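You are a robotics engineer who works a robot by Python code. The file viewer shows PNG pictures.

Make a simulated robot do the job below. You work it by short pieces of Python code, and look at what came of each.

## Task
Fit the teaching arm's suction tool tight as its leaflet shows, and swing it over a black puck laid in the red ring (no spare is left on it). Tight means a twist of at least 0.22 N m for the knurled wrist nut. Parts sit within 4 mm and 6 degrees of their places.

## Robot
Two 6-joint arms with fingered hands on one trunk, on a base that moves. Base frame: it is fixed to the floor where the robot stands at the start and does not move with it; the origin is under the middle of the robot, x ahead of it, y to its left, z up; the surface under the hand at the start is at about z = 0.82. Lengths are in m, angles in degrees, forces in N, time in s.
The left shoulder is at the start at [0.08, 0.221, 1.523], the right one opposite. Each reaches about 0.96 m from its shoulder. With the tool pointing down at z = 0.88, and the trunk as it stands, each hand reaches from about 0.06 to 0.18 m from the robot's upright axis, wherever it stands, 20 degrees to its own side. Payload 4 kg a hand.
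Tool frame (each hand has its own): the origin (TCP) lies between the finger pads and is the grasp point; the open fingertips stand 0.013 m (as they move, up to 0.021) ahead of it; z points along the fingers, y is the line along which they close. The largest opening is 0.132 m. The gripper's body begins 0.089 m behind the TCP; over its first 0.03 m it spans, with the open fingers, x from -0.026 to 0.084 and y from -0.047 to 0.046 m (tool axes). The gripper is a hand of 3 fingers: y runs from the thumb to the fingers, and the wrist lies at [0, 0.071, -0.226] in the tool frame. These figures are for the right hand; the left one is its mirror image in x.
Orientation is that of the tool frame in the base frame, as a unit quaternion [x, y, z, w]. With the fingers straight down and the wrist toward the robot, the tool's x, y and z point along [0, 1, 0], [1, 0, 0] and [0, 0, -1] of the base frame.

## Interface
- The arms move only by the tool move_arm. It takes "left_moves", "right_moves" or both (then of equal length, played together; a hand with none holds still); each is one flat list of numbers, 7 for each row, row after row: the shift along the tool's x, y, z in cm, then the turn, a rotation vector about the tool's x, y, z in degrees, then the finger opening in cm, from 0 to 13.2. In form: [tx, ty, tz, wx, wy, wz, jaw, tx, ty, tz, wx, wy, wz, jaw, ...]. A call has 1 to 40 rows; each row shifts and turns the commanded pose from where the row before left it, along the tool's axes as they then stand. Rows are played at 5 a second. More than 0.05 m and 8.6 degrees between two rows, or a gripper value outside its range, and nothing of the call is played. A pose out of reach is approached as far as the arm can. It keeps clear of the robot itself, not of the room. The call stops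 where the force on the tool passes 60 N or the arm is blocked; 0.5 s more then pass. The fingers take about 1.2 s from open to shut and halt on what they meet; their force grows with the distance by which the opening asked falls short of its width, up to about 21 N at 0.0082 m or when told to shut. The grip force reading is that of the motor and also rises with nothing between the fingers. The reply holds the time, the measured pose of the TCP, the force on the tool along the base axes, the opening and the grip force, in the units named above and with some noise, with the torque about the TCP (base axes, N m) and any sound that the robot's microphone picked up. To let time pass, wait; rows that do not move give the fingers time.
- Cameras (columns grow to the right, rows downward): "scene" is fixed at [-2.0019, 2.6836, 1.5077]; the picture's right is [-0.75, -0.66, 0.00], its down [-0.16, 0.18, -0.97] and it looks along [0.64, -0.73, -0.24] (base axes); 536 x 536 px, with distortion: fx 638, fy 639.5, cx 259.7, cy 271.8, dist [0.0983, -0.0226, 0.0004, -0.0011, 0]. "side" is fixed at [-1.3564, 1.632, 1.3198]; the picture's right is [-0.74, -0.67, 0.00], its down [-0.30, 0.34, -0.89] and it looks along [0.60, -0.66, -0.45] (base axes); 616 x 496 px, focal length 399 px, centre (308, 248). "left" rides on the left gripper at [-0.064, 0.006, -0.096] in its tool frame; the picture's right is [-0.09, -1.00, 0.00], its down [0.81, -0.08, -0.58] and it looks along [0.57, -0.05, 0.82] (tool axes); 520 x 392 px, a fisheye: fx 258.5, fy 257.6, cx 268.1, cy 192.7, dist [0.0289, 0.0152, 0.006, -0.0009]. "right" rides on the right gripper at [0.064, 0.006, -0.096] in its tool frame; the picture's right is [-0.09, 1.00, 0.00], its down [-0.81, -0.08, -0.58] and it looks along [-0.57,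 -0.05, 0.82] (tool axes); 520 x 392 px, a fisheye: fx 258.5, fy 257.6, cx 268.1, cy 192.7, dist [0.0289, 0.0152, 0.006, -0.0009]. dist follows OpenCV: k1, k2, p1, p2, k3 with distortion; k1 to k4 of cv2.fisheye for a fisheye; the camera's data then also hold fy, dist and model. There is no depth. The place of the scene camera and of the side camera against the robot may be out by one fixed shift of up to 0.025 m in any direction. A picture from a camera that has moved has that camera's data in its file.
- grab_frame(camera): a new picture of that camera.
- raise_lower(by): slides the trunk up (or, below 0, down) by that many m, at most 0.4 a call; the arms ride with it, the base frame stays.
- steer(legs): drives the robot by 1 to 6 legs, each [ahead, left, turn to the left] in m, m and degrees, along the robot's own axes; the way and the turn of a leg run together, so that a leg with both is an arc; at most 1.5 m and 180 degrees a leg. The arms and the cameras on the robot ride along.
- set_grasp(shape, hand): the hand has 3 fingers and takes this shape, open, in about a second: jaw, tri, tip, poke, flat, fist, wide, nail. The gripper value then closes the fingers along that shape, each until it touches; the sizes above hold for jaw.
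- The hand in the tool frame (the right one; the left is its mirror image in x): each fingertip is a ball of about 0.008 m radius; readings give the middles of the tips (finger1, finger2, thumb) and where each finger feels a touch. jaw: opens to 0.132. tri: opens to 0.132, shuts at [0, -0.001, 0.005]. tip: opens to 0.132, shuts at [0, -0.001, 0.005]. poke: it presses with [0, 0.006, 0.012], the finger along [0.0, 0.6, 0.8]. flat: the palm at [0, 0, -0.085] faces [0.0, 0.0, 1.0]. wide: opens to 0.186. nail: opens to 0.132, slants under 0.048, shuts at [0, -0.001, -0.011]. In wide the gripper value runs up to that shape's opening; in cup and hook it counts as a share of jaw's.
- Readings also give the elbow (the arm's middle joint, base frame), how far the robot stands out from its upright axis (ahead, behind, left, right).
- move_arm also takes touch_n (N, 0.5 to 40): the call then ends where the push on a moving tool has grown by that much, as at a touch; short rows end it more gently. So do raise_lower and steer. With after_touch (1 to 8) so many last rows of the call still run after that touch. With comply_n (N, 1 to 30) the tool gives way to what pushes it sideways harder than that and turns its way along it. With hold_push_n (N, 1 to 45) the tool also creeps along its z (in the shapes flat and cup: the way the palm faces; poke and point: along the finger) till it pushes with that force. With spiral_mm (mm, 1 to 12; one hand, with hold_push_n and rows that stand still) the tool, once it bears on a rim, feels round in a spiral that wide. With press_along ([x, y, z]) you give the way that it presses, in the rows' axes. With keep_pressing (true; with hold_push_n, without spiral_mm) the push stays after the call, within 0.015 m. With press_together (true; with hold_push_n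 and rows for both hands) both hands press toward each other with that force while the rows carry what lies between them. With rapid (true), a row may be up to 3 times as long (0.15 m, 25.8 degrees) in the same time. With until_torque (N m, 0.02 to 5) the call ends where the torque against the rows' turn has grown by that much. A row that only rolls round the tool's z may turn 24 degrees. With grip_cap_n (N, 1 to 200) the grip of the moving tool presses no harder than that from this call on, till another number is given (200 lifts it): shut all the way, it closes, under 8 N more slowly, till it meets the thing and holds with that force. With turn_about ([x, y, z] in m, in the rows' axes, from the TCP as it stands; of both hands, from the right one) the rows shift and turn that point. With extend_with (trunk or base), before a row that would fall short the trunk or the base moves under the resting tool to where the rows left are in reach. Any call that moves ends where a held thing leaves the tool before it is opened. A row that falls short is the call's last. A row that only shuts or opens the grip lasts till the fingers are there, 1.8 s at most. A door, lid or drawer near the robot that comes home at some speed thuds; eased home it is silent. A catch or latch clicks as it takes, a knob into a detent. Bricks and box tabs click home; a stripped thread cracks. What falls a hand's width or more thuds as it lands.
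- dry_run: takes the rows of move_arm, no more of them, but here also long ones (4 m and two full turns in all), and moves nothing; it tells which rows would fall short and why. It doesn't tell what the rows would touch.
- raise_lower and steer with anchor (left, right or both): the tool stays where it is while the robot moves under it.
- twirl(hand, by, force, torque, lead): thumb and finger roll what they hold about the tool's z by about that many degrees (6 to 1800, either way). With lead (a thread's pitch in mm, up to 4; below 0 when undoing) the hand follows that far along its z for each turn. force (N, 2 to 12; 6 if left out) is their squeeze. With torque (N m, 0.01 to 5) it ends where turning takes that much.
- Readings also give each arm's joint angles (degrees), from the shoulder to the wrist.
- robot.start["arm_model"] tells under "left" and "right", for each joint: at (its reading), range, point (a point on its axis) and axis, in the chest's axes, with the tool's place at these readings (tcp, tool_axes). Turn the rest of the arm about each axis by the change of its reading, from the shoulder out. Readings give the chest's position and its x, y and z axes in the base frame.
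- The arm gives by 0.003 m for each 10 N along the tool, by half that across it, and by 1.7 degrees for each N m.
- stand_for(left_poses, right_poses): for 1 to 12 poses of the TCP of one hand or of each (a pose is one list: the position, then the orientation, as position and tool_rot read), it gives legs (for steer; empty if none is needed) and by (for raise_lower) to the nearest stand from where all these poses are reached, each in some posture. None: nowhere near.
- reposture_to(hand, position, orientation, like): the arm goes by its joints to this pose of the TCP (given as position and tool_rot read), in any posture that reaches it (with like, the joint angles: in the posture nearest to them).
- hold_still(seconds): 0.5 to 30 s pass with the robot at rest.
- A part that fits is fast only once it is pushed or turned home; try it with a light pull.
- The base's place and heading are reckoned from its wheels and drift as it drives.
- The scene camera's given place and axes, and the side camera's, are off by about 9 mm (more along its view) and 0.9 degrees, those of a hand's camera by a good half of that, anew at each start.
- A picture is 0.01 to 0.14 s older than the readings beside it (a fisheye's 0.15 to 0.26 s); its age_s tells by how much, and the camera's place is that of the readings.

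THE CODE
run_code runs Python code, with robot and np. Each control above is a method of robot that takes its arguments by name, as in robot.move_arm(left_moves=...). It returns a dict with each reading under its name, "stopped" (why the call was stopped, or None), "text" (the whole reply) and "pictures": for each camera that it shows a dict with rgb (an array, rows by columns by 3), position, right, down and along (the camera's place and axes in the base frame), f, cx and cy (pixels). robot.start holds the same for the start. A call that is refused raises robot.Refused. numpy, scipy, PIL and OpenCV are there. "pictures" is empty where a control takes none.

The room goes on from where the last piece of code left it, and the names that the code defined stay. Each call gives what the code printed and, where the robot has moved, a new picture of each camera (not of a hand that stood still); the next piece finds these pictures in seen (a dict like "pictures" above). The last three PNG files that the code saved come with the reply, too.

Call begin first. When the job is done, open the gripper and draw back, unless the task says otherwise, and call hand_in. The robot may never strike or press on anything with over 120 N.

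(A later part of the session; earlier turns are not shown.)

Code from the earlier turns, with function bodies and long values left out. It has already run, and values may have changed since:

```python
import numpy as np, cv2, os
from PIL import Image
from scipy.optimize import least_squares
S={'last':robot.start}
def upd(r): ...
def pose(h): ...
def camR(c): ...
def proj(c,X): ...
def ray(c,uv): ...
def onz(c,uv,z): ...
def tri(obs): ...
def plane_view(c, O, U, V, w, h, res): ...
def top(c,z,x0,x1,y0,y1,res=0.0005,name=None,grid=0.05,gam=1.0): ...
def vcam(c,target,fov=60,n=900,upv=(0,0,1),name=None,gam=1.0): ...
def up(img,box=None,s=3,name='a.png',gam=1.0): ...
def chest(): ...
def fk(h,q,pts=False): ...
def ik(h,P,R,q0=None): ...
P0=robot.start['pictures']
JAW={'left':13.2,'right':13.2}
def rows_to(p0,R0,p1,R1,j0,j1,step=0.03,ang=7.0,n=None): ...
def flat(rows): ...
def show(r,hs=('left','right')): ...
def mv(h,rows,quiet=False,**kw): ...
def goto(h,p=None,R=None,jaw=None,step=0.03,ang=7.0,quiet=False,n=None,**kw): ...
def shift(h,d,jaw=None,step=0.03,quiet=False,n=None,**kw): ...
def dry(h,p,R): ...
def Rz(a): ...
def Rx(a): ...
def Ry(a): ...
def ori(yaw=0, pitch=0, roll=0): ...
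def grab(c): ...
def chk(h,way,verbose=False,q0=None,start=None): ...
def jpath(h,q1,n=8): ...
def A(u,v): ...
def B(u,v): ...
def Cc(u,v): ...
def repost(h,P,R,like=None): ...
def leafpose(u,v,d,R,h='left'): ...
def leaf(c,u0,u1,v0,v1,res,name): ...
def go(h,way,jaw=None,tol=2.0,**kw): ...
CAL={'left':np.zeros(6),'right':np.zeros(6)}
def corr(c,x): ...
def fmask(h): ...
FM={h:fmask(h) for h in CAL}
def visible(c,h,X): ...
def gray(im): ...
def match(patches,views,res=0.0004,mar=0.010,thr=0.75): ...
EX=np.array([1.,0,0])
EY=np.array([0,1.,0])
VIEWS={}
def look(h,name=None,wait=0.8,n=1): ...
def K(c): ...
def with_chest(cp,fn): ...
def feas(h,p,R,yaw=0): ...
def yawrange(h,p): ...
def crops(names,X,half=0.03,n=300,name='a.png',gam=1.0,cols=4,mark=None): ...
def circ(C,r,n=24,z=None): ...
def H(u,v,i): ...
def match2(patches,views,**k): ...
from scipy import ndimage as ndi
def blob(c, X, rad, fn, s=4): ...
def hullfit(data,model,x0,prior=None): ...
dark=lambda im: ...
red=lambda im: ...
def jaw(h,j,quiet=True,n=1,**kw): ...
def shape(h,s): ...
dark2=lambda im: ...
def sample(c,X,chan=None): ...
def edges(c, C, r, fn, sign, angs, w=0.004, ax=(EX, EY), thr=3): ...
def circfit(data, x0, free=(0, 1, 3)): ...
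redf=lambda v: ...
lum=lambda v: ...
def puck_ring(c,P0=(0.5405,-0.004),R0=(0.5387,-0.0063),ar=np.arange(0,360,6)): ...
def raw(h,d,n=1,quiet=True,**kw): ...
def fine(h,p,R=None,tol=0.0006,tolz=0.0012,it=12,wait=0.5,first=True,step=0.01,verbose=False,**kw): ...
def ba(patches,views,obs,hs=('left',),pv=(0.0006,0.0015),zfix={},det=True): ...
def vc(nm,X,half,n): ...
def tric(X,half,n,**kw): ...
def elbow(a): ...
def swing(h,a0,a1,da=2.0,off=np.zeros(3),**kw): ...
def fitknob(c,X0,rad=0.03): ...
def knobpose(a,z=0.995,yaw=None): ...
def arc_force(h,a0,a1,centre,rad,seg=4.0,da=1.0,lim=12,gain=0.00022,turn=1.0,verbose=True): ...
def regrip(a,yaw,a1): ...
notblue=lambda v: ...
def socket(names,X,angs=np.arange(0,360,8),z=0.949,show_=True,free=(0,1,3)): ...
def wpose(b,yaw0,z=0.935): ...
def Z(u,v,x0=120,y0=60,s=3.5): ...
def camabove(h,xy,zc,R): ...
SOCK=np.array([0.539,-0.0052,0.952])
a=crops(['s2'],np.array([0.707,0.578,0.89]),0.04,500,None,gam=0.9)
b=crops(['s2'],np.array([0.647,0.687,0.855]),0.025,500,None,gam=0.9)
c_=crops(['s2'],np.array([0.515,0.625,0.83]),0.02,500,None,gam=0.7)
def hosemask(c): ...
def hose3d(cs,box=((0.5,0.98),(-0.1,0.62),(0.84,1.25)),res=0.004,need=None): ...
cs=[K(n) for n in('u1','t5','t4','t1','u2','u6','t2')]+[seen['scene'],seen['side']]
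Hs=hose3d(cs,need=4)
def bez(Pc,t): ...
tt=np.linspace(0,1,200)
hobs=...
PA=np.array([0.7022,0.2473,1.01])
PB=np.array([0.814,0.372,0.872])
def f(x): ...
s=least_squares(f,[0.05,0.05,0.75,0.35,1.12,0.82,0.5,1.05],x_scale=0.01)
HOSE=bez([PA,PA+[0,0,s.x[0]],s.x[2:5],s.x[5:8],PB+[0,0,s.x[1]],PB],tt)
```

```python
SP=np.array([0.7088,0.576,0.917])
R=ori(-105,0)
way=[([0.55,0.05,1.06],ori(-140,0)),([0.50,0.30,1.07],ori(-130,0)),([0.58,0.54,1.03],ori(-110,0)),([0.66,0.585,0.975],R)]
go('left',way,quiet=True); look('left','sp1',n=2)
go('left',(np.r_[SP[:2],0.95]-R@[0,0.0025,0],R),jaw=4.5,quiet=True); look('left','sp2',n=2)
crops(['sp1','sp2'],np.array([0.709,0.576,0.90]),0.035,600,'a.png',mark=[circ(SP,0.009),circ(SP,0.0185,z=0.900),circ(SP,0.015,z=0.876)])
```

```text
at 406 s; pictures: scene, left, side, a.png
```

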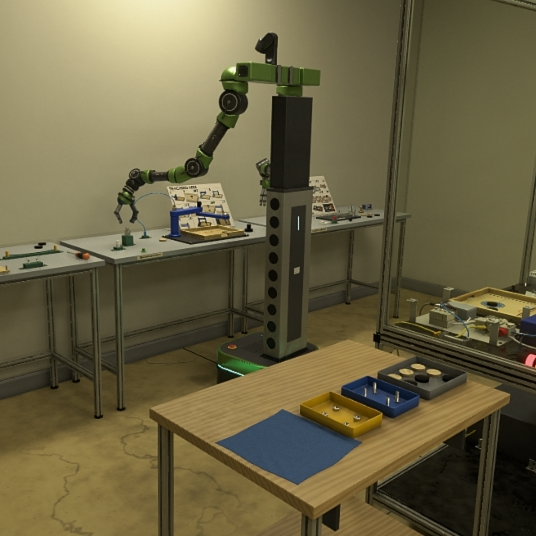

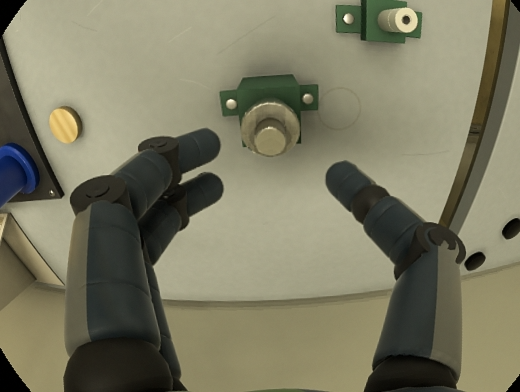

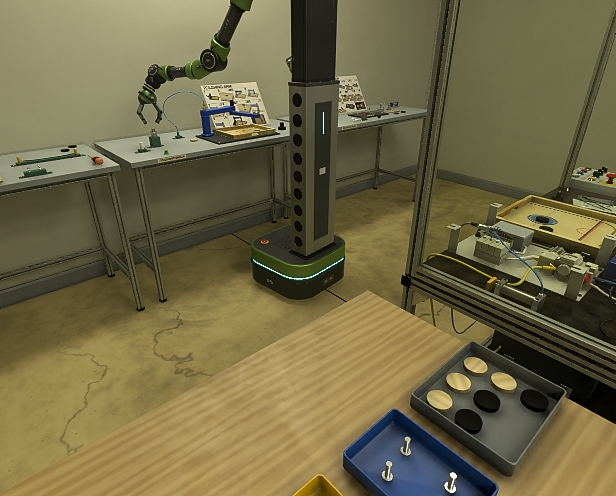

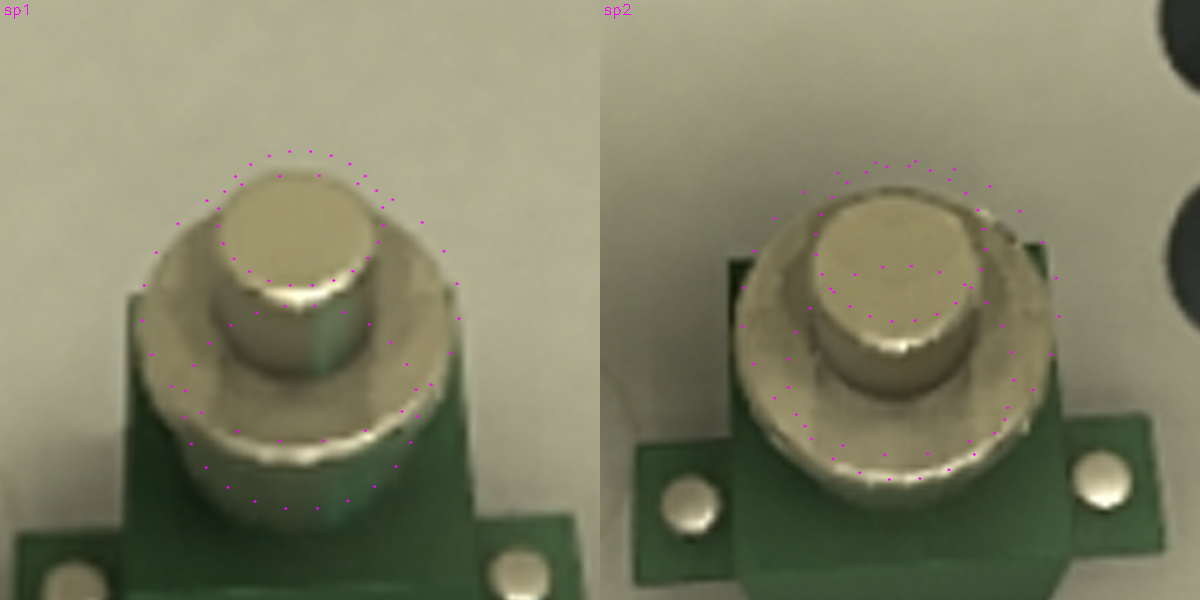

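```python
X0=[0.709,0.576,0.90]
print(tric(X0,.035,600,sp1=(297,236),sp2=(297,271)))
print(tric(X0,.035,600,sp1=(298,321),sp2=(295,334)))
SP=tric(X0,.035,600,sp1=(297,236),sp2=(297,271))[0]
p=np.r_[SP[:2],0.921]-R@[0,0.0025,0]
fine('left',p,R,tol=0.0007,tolz=0.001)
c=K(look('left','sp3',n=2))
crops(['sp3'],np.r_[SP[:2],0.905],0.04,700,'a.png',mark=[circ(SP,0.009),circ(SP,0.0185,z=0.900)]+[(pose('left')[0]+pose('left')[1]@np.array(t))[None] for t in S['last']['left_fingertips']])
```

```text
(array([0.7043, 0.577 , 0.9198]), [0.1, 0.1])
(array([0.703 , 0.5773, 0.9051]), [0.2, 0.2])
at 416 s; pictures: scene, left, side, a.png
```

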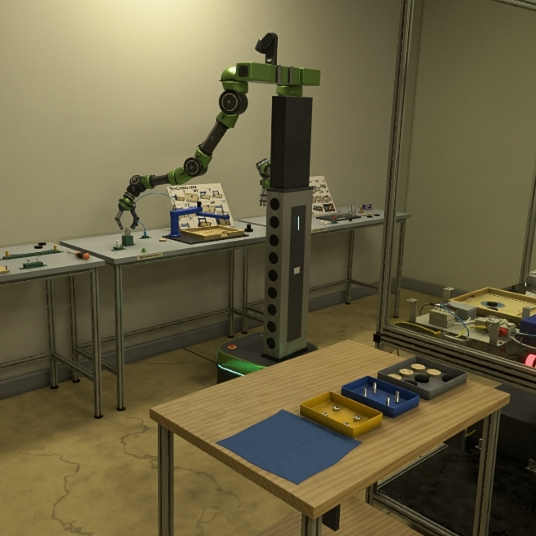

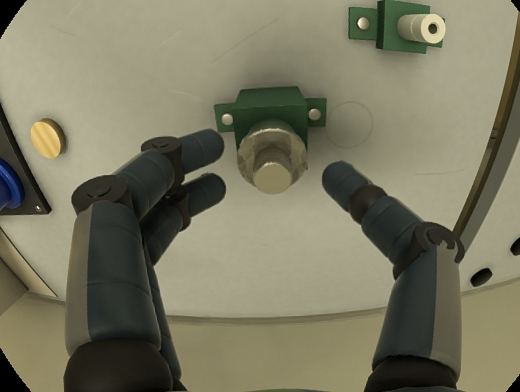

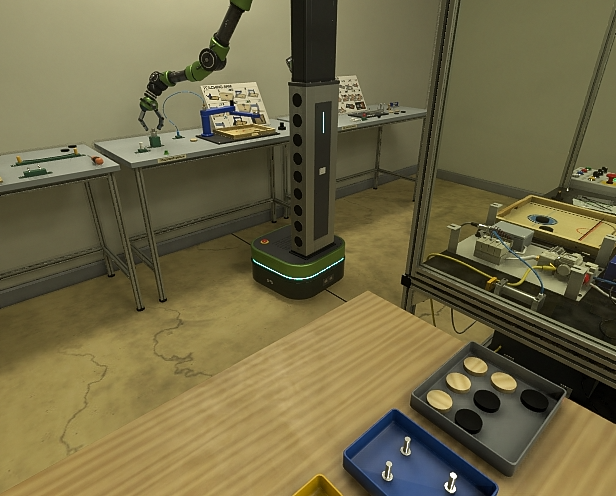

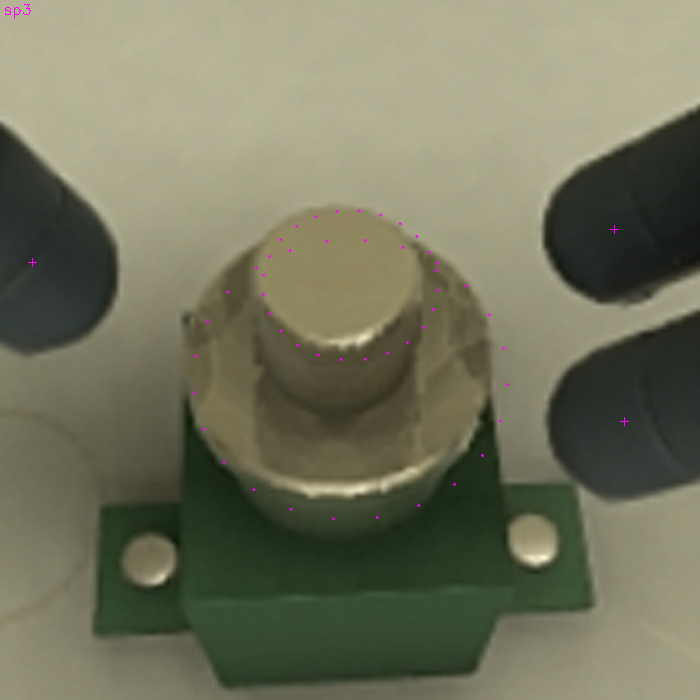

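```python
o=[(vc('sp1',X0,.035,600),(297,236)),(vc('sp2',X0,.035,600),(297,271)),(vc('sp3',np.r_[SP[:2],0.905],.04,700),(337,276))]
print(tri(o)); print(onz(*o[2],0.919))
SP=onz(*o[2],0.919)
p=np.r_[SP[:2],0.9178]-R@[0,0.0022,0]
fine('left',p,R,tol=0.0007,tolz=0.0007,it=16)
r=jaw('left',0,quiet=False,grip_cap_n=12); print(r['left_fingertips'])
c=K(look('left','sp4',n=2)); show(S['last'],('left',))
crops(['sp4'],np.r_[SP[:2],0.905],0.04,700,'a.png')
```

```text
(array([0.7041, 0.5775, 0.9208]), [0.6, 0.4, 1.0])
[0.7058 0.5782 0.919 ]
t=422.2 stopped=None
 left p=[0.7066, 0.5806, 0.9181] q=[0.991, -0.133, 0.0, 0.0] F=[-0.2, 0.3, 0.4] T=[-0.02, 0.01, 0.02] open=0.0091 grip=12.4 J=[23.1, 27.1, 0.0, 50.6, -37.2, -56.2, -113.1]
 extra: {'left_mean force': [-0.03, 0.11, -0.03], 'left_touch': [[-0.0072, 0.0101, 0.0045], [0.0079, 0.0102, 0.0051], [0.0007, -0.0035, 0.0038]], 'right_mean force': [0.04, 0.08, -0.02], "left joints allow a turn about the tool's z of": [40.0, -40.0]}
[[-0.0121, 0.0128, 0.0057], [0.0122, 0.0142, 0.0048], [0.0006, -0.0089, 0.0026]]
t=423.0 stopped=None
 left p=[0.7065, 0.5808, 0.9183] q=[0.991, -0.133, 0.0, 0.0] F=[0.7, 0.7, 1.2] T=[0.03, 0.02, 0.03] open=0.0091 grip=12.3 J=[23.2, 27.0, 0.0, 50.6, -37.2, -56.2, -113.2]
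 extra: {'left_mean force': [-0.37, -0.24, 0.09], 'left_touch': [[-0.0069, 0.0095, 0.0045], [0.0082, 0.0103, 0.0052], [-0.0003, -0.0038, 0.0042]], 'right_mean force': [0.14, 0.15, -0.08]}
at 423 s; pictures: scene, left, side, a.png
```

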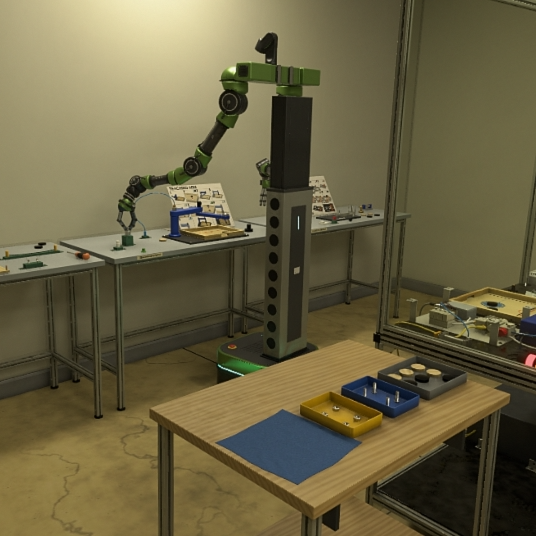

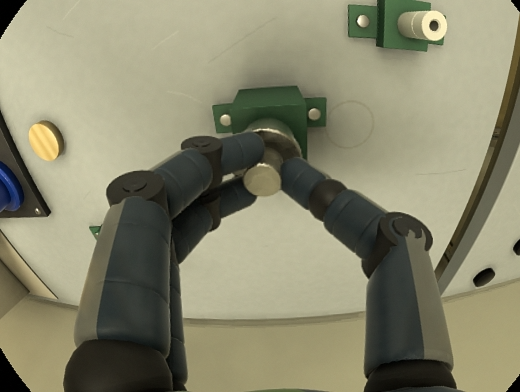

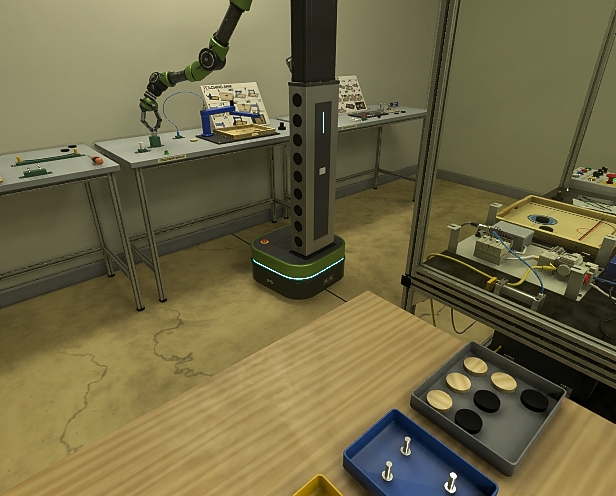

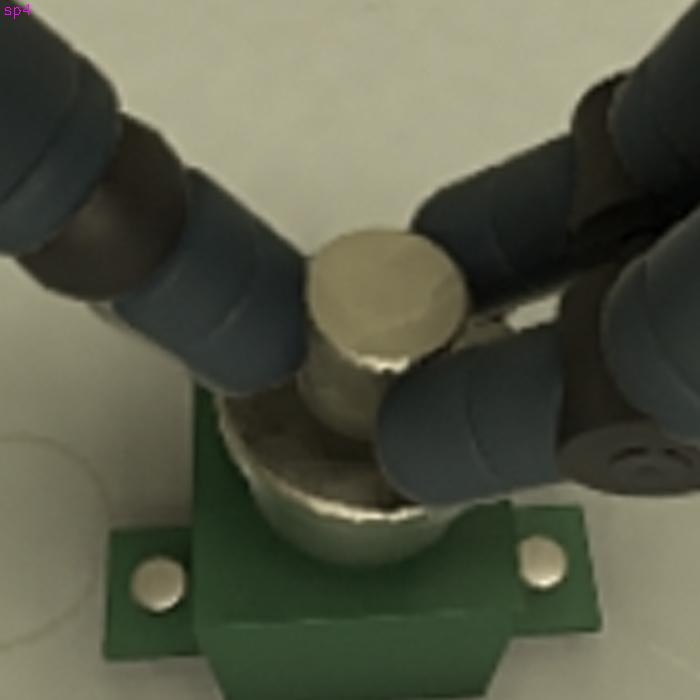

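```python
jaw('left',2.2); jaw('left',3.5)
c=K(look('left','sp5',n=2))
a=crops(['sp5'],np.r_[SP[:2],0.905],0.04,700,None,mark=[circ(SP,0.009)])
p=np.r_[SP[:2],0.9178]-R@[0,0.0053,0]
fine('left',p,R,tol=0.0006,tolz=0.0007,it=16)
c=K(look('left','sp6',n=2))
b=crops(['sp6'],np.r_[SP[:2],0.905],0.04,700,None,mark=[circ(SP,0.009)])
Image.fromarray(np.hstack([a,b])).save('a.png')
```

```text
at 440 s; pictures: scene, left, side, a.png
```

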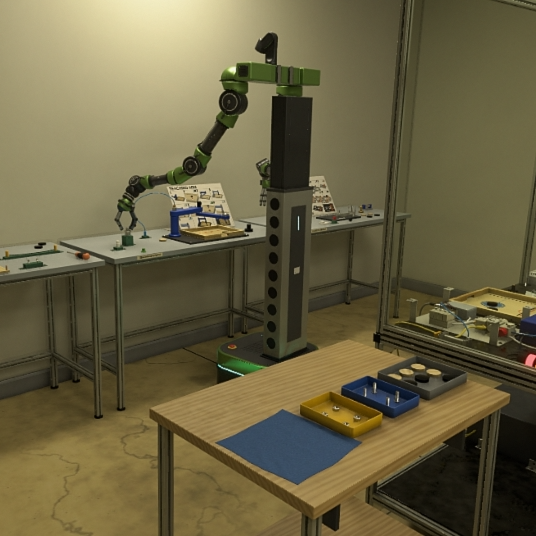

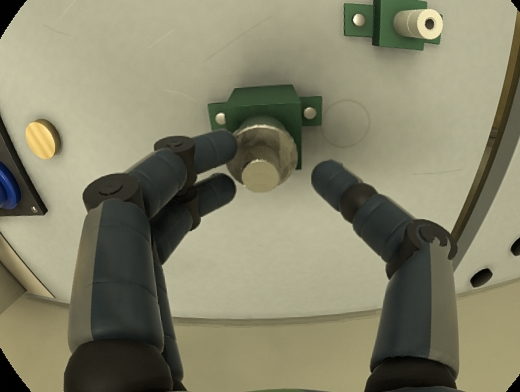

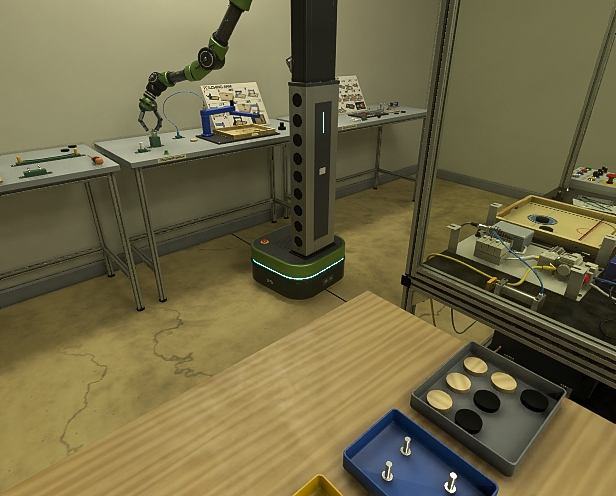

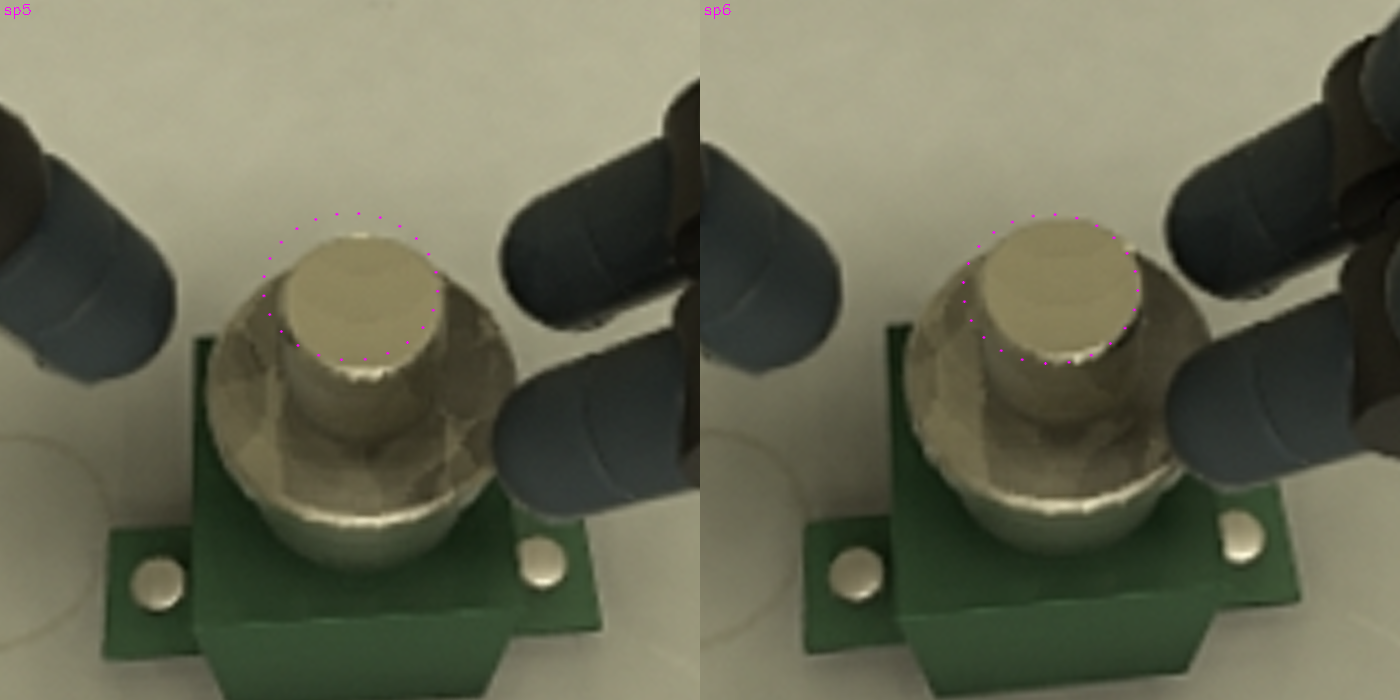

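```python
for n in('sp1','sp2','sp3','sp4','sp5','sp6'):
    c=K(n); print(n,c['position'],c['along'],c['right'],c['tcp'][0])
vS=[('left',VIEWS[n]) for n in('sp1','sp2','sp3','sp4','sp5','sp6')]
pS=[[np.array(p),-EY,-EX,s] for p,s in[((0.7128,0.6097,0.8255),.012),((0.7075,0.5415,0.8255),.012),((0.6455,0.6573,0.8255),.012),((0.6486,0.6854,0.8689),.012),((0.727,0.6365,0.8208),.045)]]
FM0=FM['left'].copy(); FM['left']=np.ones_like(FM0)
ob=match(pS,vS,res=0.00025,mar=0.008,thr=0.5); FM['left']=FM0
for p,v,uv in ob: print(p,v,(onz(corr(vS[v][1],CAL['left']),uv,pS[p][0][2])-pS[p][0])[:2]*1000)
```

```text
sp1 [0.5997 0.5911 1.0703] [ 0.5667 -0.0978 -0.8181] [ 0.1654  0.9862 -0.0034] [0.6609 0.5844 0.9727]
sp2 [0.6486 0.586  1.0518] [ 0.5596 -0.0975 -0.823 ] [0.1741 0.9847 0.0017] [0.7093 0.579  0.9542]
sp3 [0.6443 0.5867 1.0187] [ 0.5679 -0.0957 -0.8175] [0.168  0.9858 0.0013] [0.7054 0.5798 0.9212]
sp4 [0.6446 0.5882 1.0146] [ 0.5656 -0.1018 -0.8183] [ 0.1757  0.9844 -0.001 ] [0.7065 0.5808 0.9183]
sp5 [0.6446 0.5882 1.0149] [ 0.5657 -0.1019 -0.8183] [ 0.1757  0.9844 -0.001 ] [0.7054 0.5794 0.9179]
sp6 [0.6472 0.5904 1.0166] [ 0.5658 -0.0948 -0.8191] [0.1684 0.9857 0.0023] [0.707  0.5831 0.9177]
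0 5 [ 0.0499 -0.0055]
0 3 [-1.5836 -0.2918]
0 4 [-1.6086 -0.2346]
0 2 [-0.1068 -0.2472]
0 1 [-2.0342 -1.1077]
0 0 [-1.0382 -1.7218]
1 3 [-0.0162  0.0046]
1 4 [-0.1558  0.0848]
1 5 [ 0.5175 -0.603 ]
1 2 [ 1.4253 -0.1098]
1 1 [-0.0785 -1.1625]
1 0 [ 0.162 -1.358]
2 3 [0.0532 0.1012]
2 5 [1.0173 0.7586]
2 4 [0.0411 0.1279]
2 2 [1.2412 0.4978]
2 1 [-0.7106 -0.3414]
2 0 [ 0.0165 -0.9966]
3 5 [-0.0137 -0.0059]
3 3 [-0.9903 -1.2014]
3 4 [-1.0071 -1.1541]
3 2 [ 0.1405 -0.378 ]
3 1 [-1.7316 -1.2093]
3 0 [-1.0155 -2.0403]
4 5 [-0.0052  0.0066]
4 3 [-1.6409 -0.3077]
4 4 [-1.6282 -0.2798]
4 2 [-0.131  -0.1547]
4 1 [-2.2517 -1.0556]
4 0 [-1.7395 -1.9726]
at 440 s; pictures: none, as the robot has not moved
```

```python
jaw('left',5.0)
c0=K(look('left',None,n=1)); pp0,R0=pose('left')
def track(c0,c,X,s=0.022,res=0.0001,mar=0.006):
    # apparent shift of the patch at X when both pictures are read with c0's pose
    d=dict(c0); d['rgb']=c['rgb']; n=int(s/res); m=int(mar/res); U,V=-EY,-EX
    ref=gray(plane_view(c0,X-(U+V)*(n-1)/2*res,U,V,n*res+1e-9,n*res+1e-9,res)); im=gray(plane_view(d,X-(U+V)*((n-1)/2+m)*res,U,V,(n+2*m)*res+1e-9,(n+2*m)*res+1e-9,res))
    _,mx,_,(x,y)=cv2.minMaxLoc(cv2.matchTemplate(im,ref,cv2.TM_CCOEFF_NORMED)); return -(U*(x-m)+V*(y-m))[:2]*res*1000
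cum=np.zeros(3)
for d in[(0,0,0),(.001,0,0),(.001,0,0),(-.001,0,0),(-.001,0,0),(-.001,0,0),(.001,0,0),(0,.001,0),(0,.001,0),(0,-.001,0),(0,-.001,0),(0,-.0002,0),(0,.0002,0),(0,0,0)]:
    cum+=d; raw('left',d); c=K(look('left',None,n=1)); p,Rr=pose('left')
    print('cmd',(cum*1000)[:2],'read',((p-pp0)*1000).round(1),'cam',((c['position']-c0['position'])*1000).round(1),'img top',track(c0,c,np.r_[SP[:2],0.919]).round(1),'img screw',track(c0,c,np.array((0.7128,0.6097,0.8255)),0.014).round(1),S['last']['left_joint angles'])
```

```text
cmd [0. 0.] read [0.  0.1 0. ] cam [-0.  0.  0.] img top [0. 0.] img screw [0. 0.] [23.3, 27.7, 0.0, 49.5, -37.6, -55.9, -112.6]
cmd [1. 0.] read [ 1.6 -2.  -0.8] cam [ 1.5 -0.3 -1.8] img top [ 1.2 -0.1] img screw [ 1.4 -0.4] [23.2, 28.2, 0.0, 48.6, -37.8, -55.6, -112.1]
cmd [2. 0.] read [ 2.9 -0.4 -0.9] cam [ 2.1 -0.5 -2.1] img top [2.3 0.6] img screw [2.4 0.5] [23.3, 28.4, 0.0, 48.4, -37.8, -55.6, -112.1]
cmd [1. 0.] read [ 2.5 -0.7 -0.6] cam [ 1.3 -1.5 -0.9] img top [1.3 0.4] img screw [1.4 0.2] [23.3, 28.1, 0.0, 48.8, -37.7, -55.7, -112.3]
cmd [0. 0.] read [ 1.5 -1.2  0.4] cam [ 0.4 -0.4 -1.1] img top [0.2 0.2] img screw [0.3 0.1] [23.3, 27.9, 0.0, 49.2, -37.7, -55.8, -112.4]
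cmd [-1.  0.] read [-0.8 -1.6 -0.3] cam [-1.4 -1.6 -1.5] img top [-1.5 -0.5] img screw [-1.4 -0.7] [23.3, 27.5, 0.0, 49.8, -37.6, -56.0, -112.6]
cmd [0. 0.] read [-0.4 -2.2 -0.7] cam [-0.4 -0.1 -2.7] img top [-0.2 -0.3] img screw [-0.1 -0.5] [23.3, 27.8, 0.0, 49.3, -37.7, -55.8, -112.4]
cmd [0. 1.] read [-1.7  0.1 -1.6] cam [-1.1  1.2 -2. ] img top [-1.3  1. ] img screw [-1.1  0.8] [23.4, 27.7, 0.0, 49.4, -37.6, -55.8, -112.6]
cmd [0. 2.] read [-0.7  0.5 -0.5] cam [-1.3  1.4 -2.3] img top [-1.8  2. ] img screw [-1.7  1.7] [23.6, 27.7, 0.0, 49.4, -37.6, -55.7, -112.7]
cmd [0. 1.] read [-0.3  0.2 -0.6] cam [-1.   1.2 -2.3] img top [-1.5  1.7] img screw [-1.4  1.5] [23.5, 27.7, 0.0, 49.3, -37.6, -55.7, -112.6]
cmd [0. 0.] read [-1.3 -1.8 -1.2] cam [-1.3 -1.  -1.4] img top [-1.3  0.2] img screw [-1.2 -0.2] [23.4, 27.6, 0.0, 49.5, -37.6, -55.8, -112.5]
cmd [ 0.  -0.2] read [-1.6 -1.  -0.3] cam [-1.5 -1.9 -1.2] img top [-1.1 -0.8] img screw [-1.  -0.9] [23.3, 27.5, 0.0, 49.9, -37.6, -56.0, -112.6]
cmd [0. 0.] read [ 0.3 -1.5  0.9] cam [-0.3 -0.8 -0. ] img top [-0.1 -0.1] img screw [-0.2 -0.1] [23.3, 27.6, 0.0, 49.7, -37.5, -56.0, -112.7]
cmd [0. 0.] read [ 0.3 -1.5  0.9] cam [-0.3 -0.8 -0. ] img top [-0.1 -0.1] img screw [-0.2 -0. ] [23.3, 27.6, 0.0, 49.7, -37.5, -56.0, -112.7]
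at 460 s; pictures: scene, left, side
```

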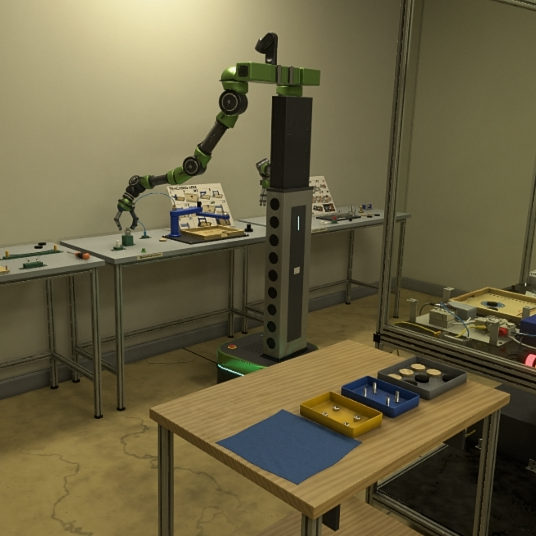

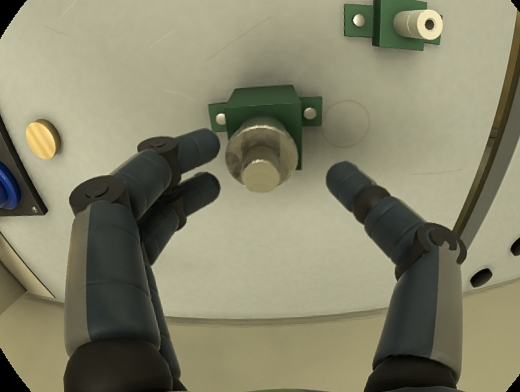

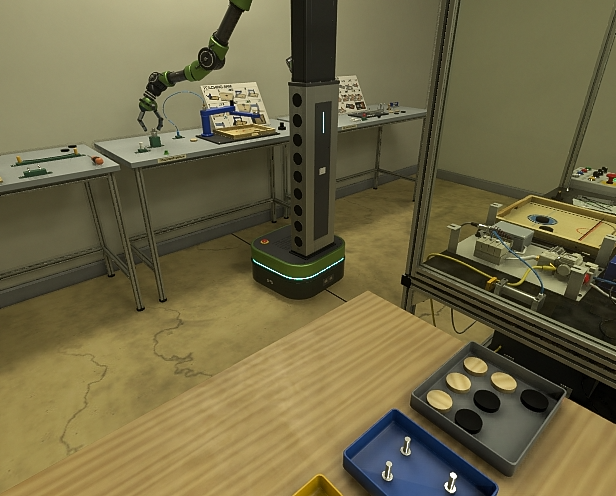

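```python
MOUNT={}
for h in('left','right'):
    vs=[v for v in VIEWS.values() if v['h']==h]
    ps=np.array([v['tcp'][1].T@(np.array(v['position'])-v['tcp'][0]) for v in vs]); Rs_=np.array([camR(v)@v['tcp'][1] for v in vs])
    U,_,Vt=np.linalg.svd(Rs_.mean(0)); MOUNT[h]=(ps.mean(0),U@Vt); print(h,len(vs),ps.mean(0)*1000,ps.std(0)*1000,MOUNT[h][1],Rs_.std(0).max())
def KT(c):
    # calibrated camera in the tool frame
    if isinstance(c,str): c=VIEWS[c]
    d=dict(c); p,Rm=MOUNT[c['h']]; d['position']=p; d['right'],d['down'],d['along']=Rm; return corr(d,CAL[c['h']])
def best_pose(c):
    # mean of the TCP reading and the pose implied by the camera's reading
    p,Rm=MOUNT[c['h']]; U,_,Vt=np.linalg.svd(camR(c)); R2=(U@Vt).T@Rm; p2=np.array(c['position'])-R2@p
    U,_,Vt=np.linalg.svd(R2+c['tcp'][1]); return (p2+c['tcp'][0])/2,U@Vt
def K(c):
    if isinstance(c,str): c=VIEWS[c]
    t=KT(c); p,R=best_pose(c); d=dict(t); d['position']=p+R@t['position']
    for k in('right','down','along'): d[k]=R@t[k]
    return d
def tview(c,z,x0=-0.03,x1=0.03,y0=-0.03,y1=0.03,res=0.0001,name='a.png',gam=1.0,marks=()):
    # plane z of the tool frame; x grows downward for the left hand's view like the raw picture
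    t=KT(c); s=1 if t['h']=='left' else -1
    O=[x0 if s>0 else x1,y1 if s>0 else y0,z]; U=np.array([0,-s,0.]); V=np.array([s,0,0.])
    im=plane_view(t,O,U,V,y1-y0,x1-x0,res); im=(255*(im/255.)**gam).astype(np.uint8)
    for x in np.arange(np.ceil(x0/.005)*.005,x1,.005):
        for y in np.arange(np.ceil(y0/.005)*.005,y1,.005):
            q=(int(round((np.array([x,y,z])-O)@U/res)),int(round((np.array([x,y,z])-O)@V/res))); big=abs(x)<1e-6 and abs(y)<1e-6
            cv2.drawMarker(im,q,(255,0,255),cv2.MARKER_CROSS,21 if big else 5,1)
            if abs(y-np.ceil(y0/.005)*.005)<1e-6: cv2.putText(im,'x%d'%round(x*1000),(q[0]+(-32 if s>0 else 4),q[1]+4),0,0.35,(255,0,255),1)
            if abs(x-np.ceil(x0/.005)*.005)<1e-6: cv2.putText(im,'y%d'%round(y*1000),(q[0]-10,q[1]+(14 if s>0 else -6)),0,0.35,(255,0,255),1)
    if name: Image.fromarray(im).save(name)
    return im
c=look('left','sp7',n=2); print(best_pose(c)[0])
a=tview('sp7',best_pose(c)[0][2]-0.919,name=None); b=tview('sp4',-0.001,name=None)
Image.fromarray(np.hstack([a,b])).save('a.png')
```

```text
left 27 [-63.7476   6.5443 -95.5133] [0.8901 0.7807 0.8168] [[-0.0928 -0.9957  0.0004]
 [ 0.8145 -0.0762 -0.5751]
 [ 0.5727 -0.053   0.8181]] 0.001697823925983884
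right 24 [ 64.5894   5.3455 -95.9697] [1.0139 0.73   0.9085] [[-0.093   0.9957  0.0004]
 [-0.814  -0.0758 -0.5759]
 [-0.5733 -0.0539  0.8175]] 0.0016769872936151795
[0.7075 0.5829 0.9187]
at 460 s; pictures: scene, side, a.png
```

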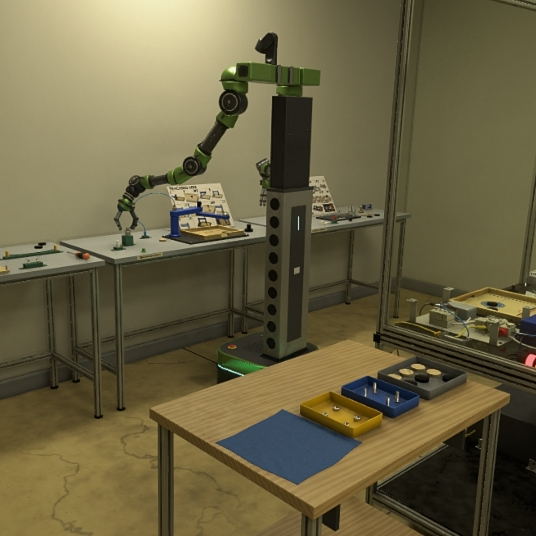

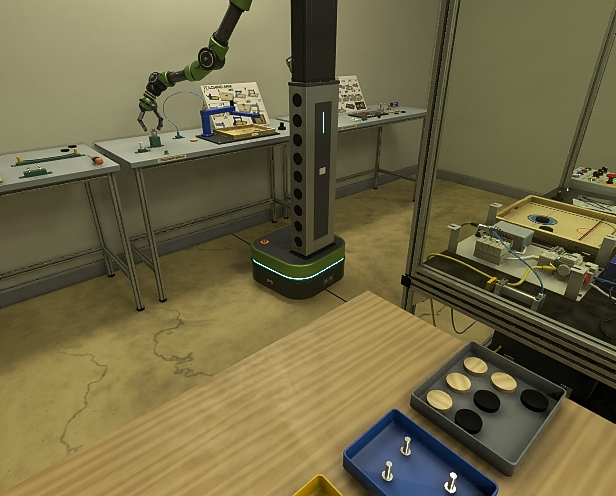

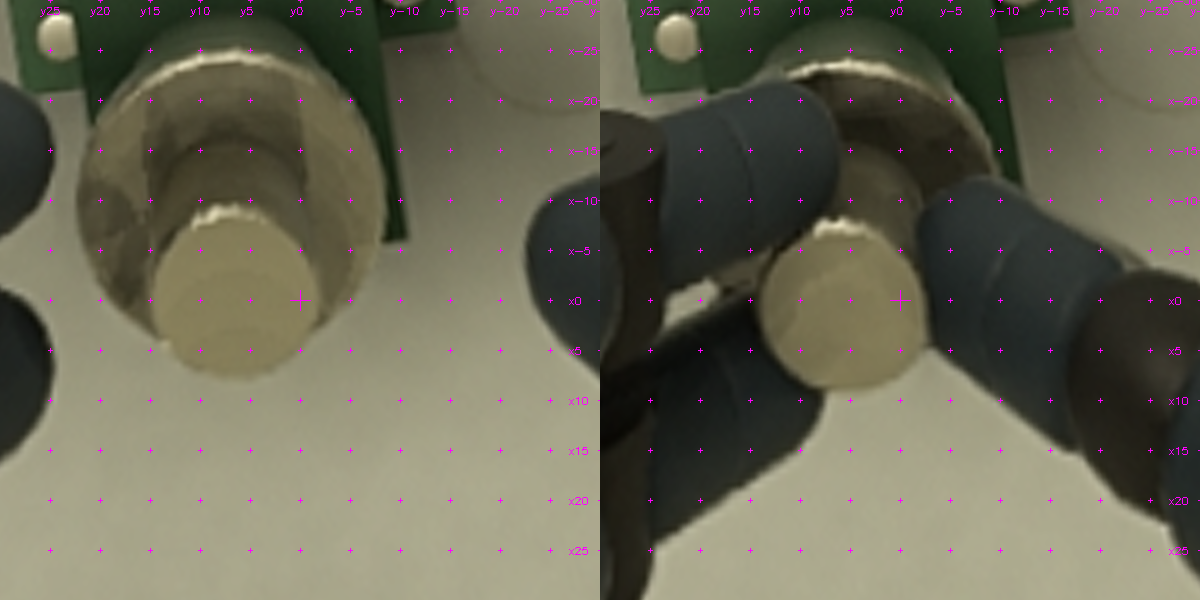

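```python
def tool(h,d,rot=(0,0,0),n=1,quiet=True,j=None,**kw):
    return mv(h,[list(np.array(d,float)*100/n)+list(np.array(rot,float)/n)+[JAW[h] if j is None else j]]*n,quiet,**kw)
tool('left',[-0.0007,0.0012,0.0003])
r=jaw('left',0,quiet=False,grip_cap_n=14)
c=look('left','sp8',n=2); show(S['last'],('left',))
a=tview('sp8',-0.001,name=None); b=tview('sp8',0.015,name=None,gam=0.7)
Image.fromarray(np.hstack([a,b])).save('a.png')
```

```text
t=463.3 stopped=None
 left p=[0.7055, 0.5841, 0.9154] q=[0.992, -0.129, 0.001, -0.001] F=[-0.4, -0.7, 0.2] T=[-0.03, 0.02, -0.01] open=0.0073 grip=9.6 J=[23.4, 27.5, 0.0, 49.8, -37.5, -55.9, -112.6]
 extra: {'left_mean force': [0.01, -0.21, 0.06], 'left_touch': [[-0.0081, 0.0086, 0.0048], [0.0062, 0.0085, 0.0057], [0.0004, -0.0059, 0.0036]], 'right_mean force': [-0.14, 0.2, 0.11], "left joints allow a turn about the tool's z of": [40.0, -40.0]}
t=464.1 stopped=None
 left p=[0.7056, 0.5842, 0.9156] q=[0.992, -0.129, 0.001, -0.001] F=[0.3, 0.0, 0.3] T=[-0.03, -0.03, 0.01] open=0.0072 grip=9.6 J=[23.4, 27.5, 0.0, 49.7, -37.5, -55.9, -112.6]
 extra: {'left_mean force': [0.06, -0.24, 0.08], 'left_touch': [[-0.0072, 0.0096, 0.0054], [0.0058, 0.0085, 0.0054], [-0.0003, -0.0062, 0.0037]], 'right_mean force': [-0.22, 0.43, 0.3]}
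at 464 s; pictures: scene, left, side, a.png
```

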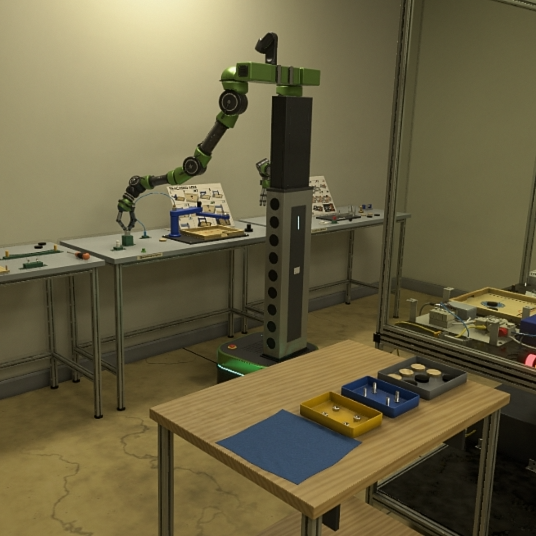

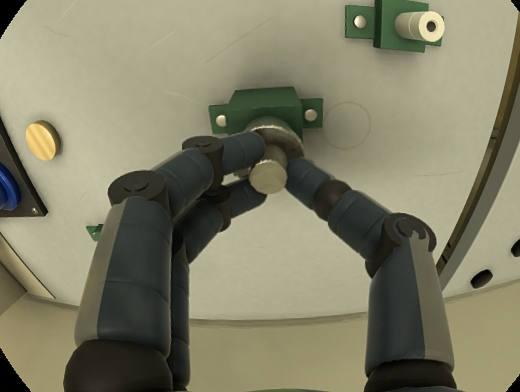

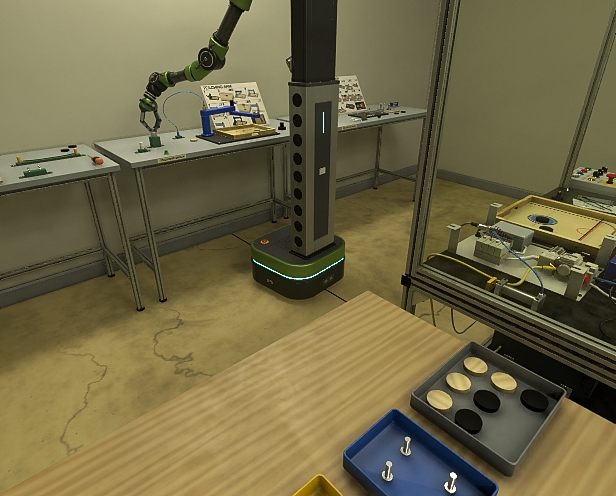

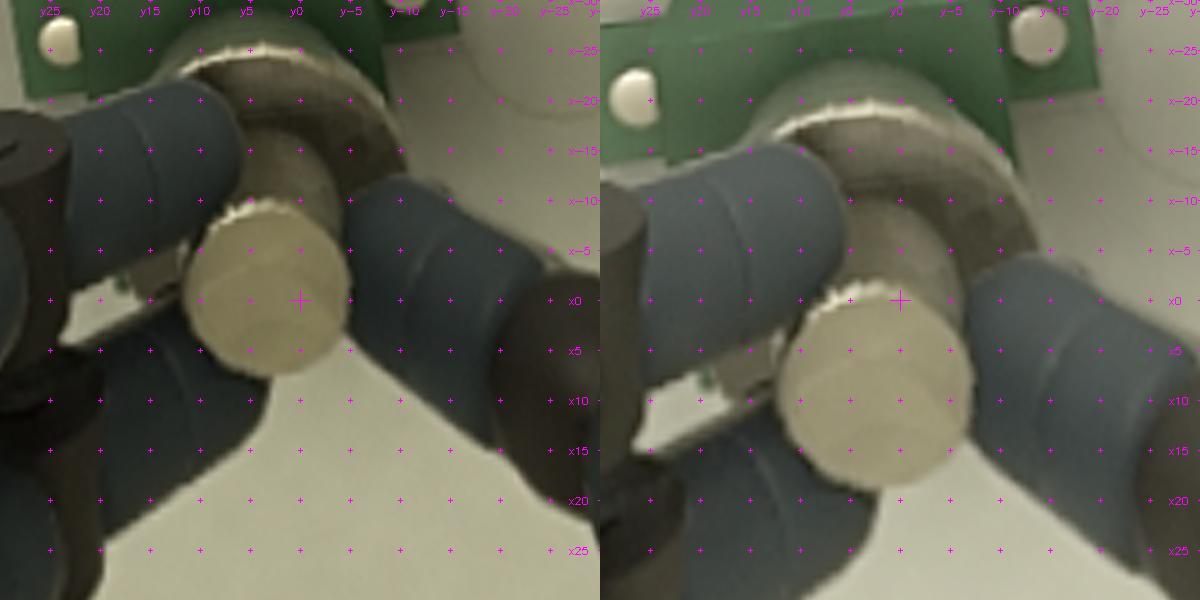

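```python
r=tool('left',[0,0,-0.02],n=8,quiet=False,touch_n=6)
if not r['stopped']: r=tool('left',[0,0,-0.05],n=10,quiet=False,touch_n=6)
c=look('left','sp9',n=3); show(S['last'],('left',))
up(c,(200,70,350,220),6,'a.png',gam=0.8)
sd=grab('side'); up(sd,(120,80,200,170),8,'b.png')
```

```text
t=466.1 stopped=None
 left p=[0.7067, 0.5813, 0.9363] q=[0.992, -0.129, 0.001, -0.001] F=[-0.1, -0.2, -1.0] T=[-0.01, -0.01, 0.04] open=0.0069 grip=14.2 J=[23.3, 26.0, 0.0, 55.6, -35.9, -59.4, -115.7]
 extra: {'left_touch': [[-0.0083, 0.0089, 0.0047], [0.0071, 0.0076, 0.0047], [-0.0001, -0.0056, 0.0042]], "left joints allow a turn about the tool's z of": [40.0, -50.0]}
t=468.6 stopped=None
 left p=[0.7048, 0.5833, 0.9855] q=[0.992, -0.129, 0.002, -0.001] F=[0.2, 0.1, -0.9] T=[-0.01, 0.01, 0.05] open=0.0069 grip=14.0 J=[23.3, 24.2, 0.0, 66.8, -33.2, -67.2, -121.6]
 extra: {'left_touch': [[-0.0079, 0.0091, 0.0049], [0.0058, 0.0076, 0.0053], [0.0014, -0.0056, 0.0041]], "left joints allow a turn about the tool's z of": [40.0, -80.0]}
t=469.4 stopped=None
 left p=[0.705, 0.5834, 0.9858] q=[0.992, -0.129, 0.001, -0.001] F=[-0.1, 0.1, -1.0] T=[0.01, 0.02, 0.01] open=0.0071 grip=13.0 J=[23.3, 24.2, 0.0, 66.8, -33.2, -67.2, -121.6]
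 extra: {'left_mean force': [0.01, 0.1, -0.52], 'left_touch': [[-0.0081, 0.0093, 0.0054], [0.0069, 0.0075, 0.0052], [-0.0003, -0.0062, 0.0037]], 'right_mean force': [-0.06, 0.06, 0.32]}
at 469 s; pictures: scene, left, side, a.png, b.png
```

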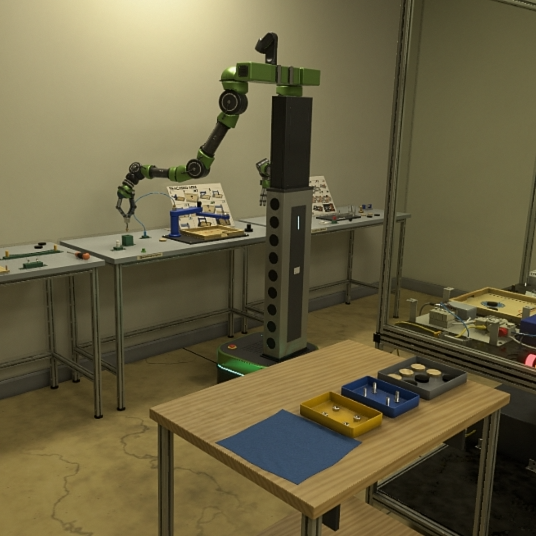

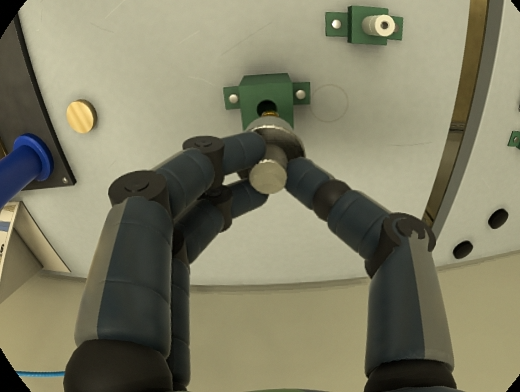

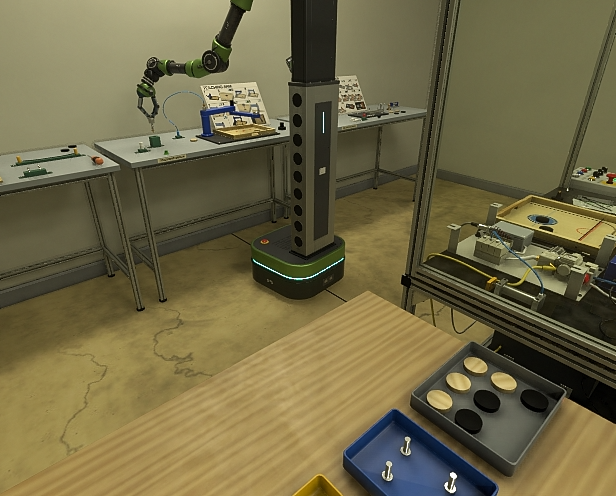

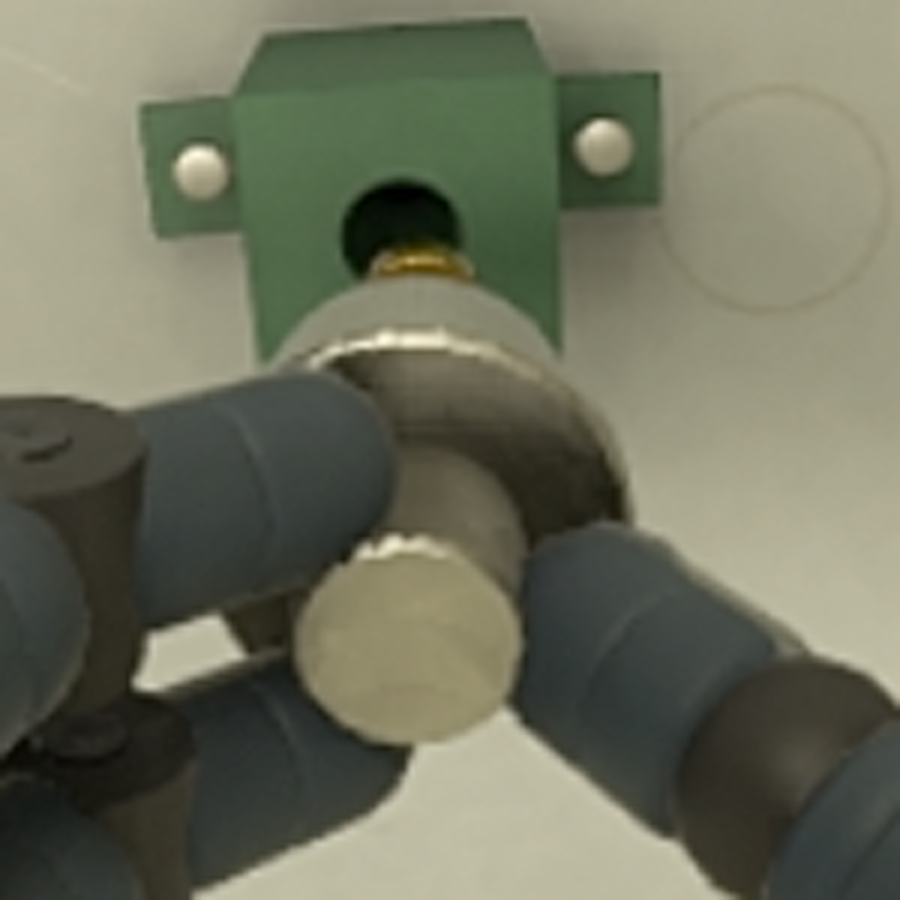

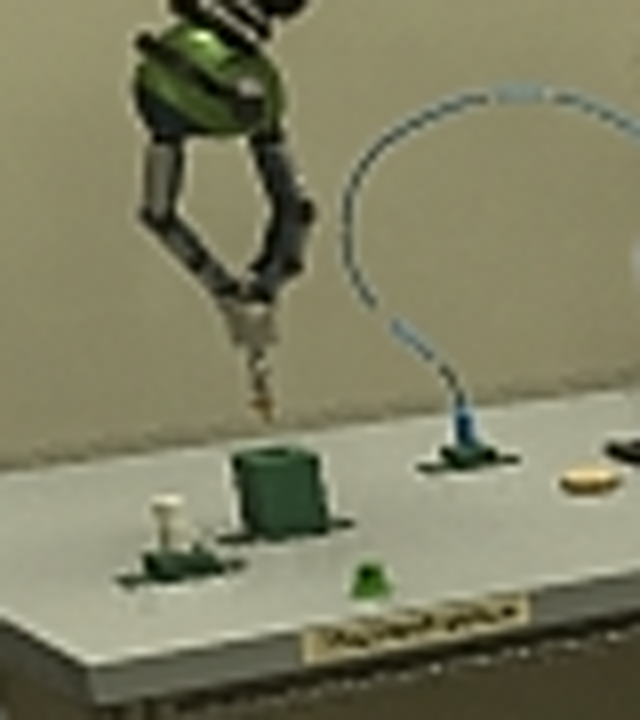

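```python
t=KT('sp9')
def Z6(u,v): return (200+(u+.5)/6-.5,70+(v+.5)/6-.5)
print('top',onz(t,Z6(408,645),-0.001)*1000)
print('flange',circfit([(t,np.array([Z6(*q) for q in[(310,362),(360,340),(420,335),(480,350),(560,395),(615,460),(630,510),(225,620)]]))],[0,0.003,0.015,0.0182],(0,1,3)))
print('body bottom',circfit([(t,np.array([Z6(*q) for q in[(280,358),(320,310),(370,282),(420,273),(480,287),(530,322),(555,360)]]))],[0,0.003,0.043,0.015],(0,1)))
for z in(0.075,0.085): print('brass',onz(t,Z6(423,272),z)*1000)
Ri=ori(-135,0)
way=[([0.69,0.58,1.02],ori(-105,0)),([0.56,0.52,1.08],ori(-112,0)),([0.50,0.30,1.09],ori(-130,0)),([0.53,0.08,1.085],ori(-140,0)),(np.r_[SOCK[:2],1.075]-Ri@[0,0.003,0],Ri)]
print(chk('left',way))
```

```text
top [-1.2486  3.3944 -1.    ]
flange (array([-0.0016,  0.003 ,  0.015 ,  0.0177]), 0.18, 8)
body bottom (array([-0.0003,  0.0024,  0.043 ,  0.015 ]), 0.16, 7)
brass [-5.4864  2.1501 75.    ]
brass [-2.3178  1.7838 85.    ]
[([23.6, 22.1, 0.0, 75.4, -31.8, -72.7, -125.9], 0), ([24.1, 1.0, 0.0, 113.7, -26.6, -84.2, -140.9], 0), ([-12.5, -14.7, 0.0, 130.8, -34.8, -94.0, -127.2], 0), ([-43.8, 3.7, 0.0, 111.4, -41.4, -105.2, -111.2], 0), ([-50.4, 14.2, 0.0, 96.2, -42.5, -108.8, -99.6], 0)]
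at 469 s; pictures: none, as the robot has not moved
```

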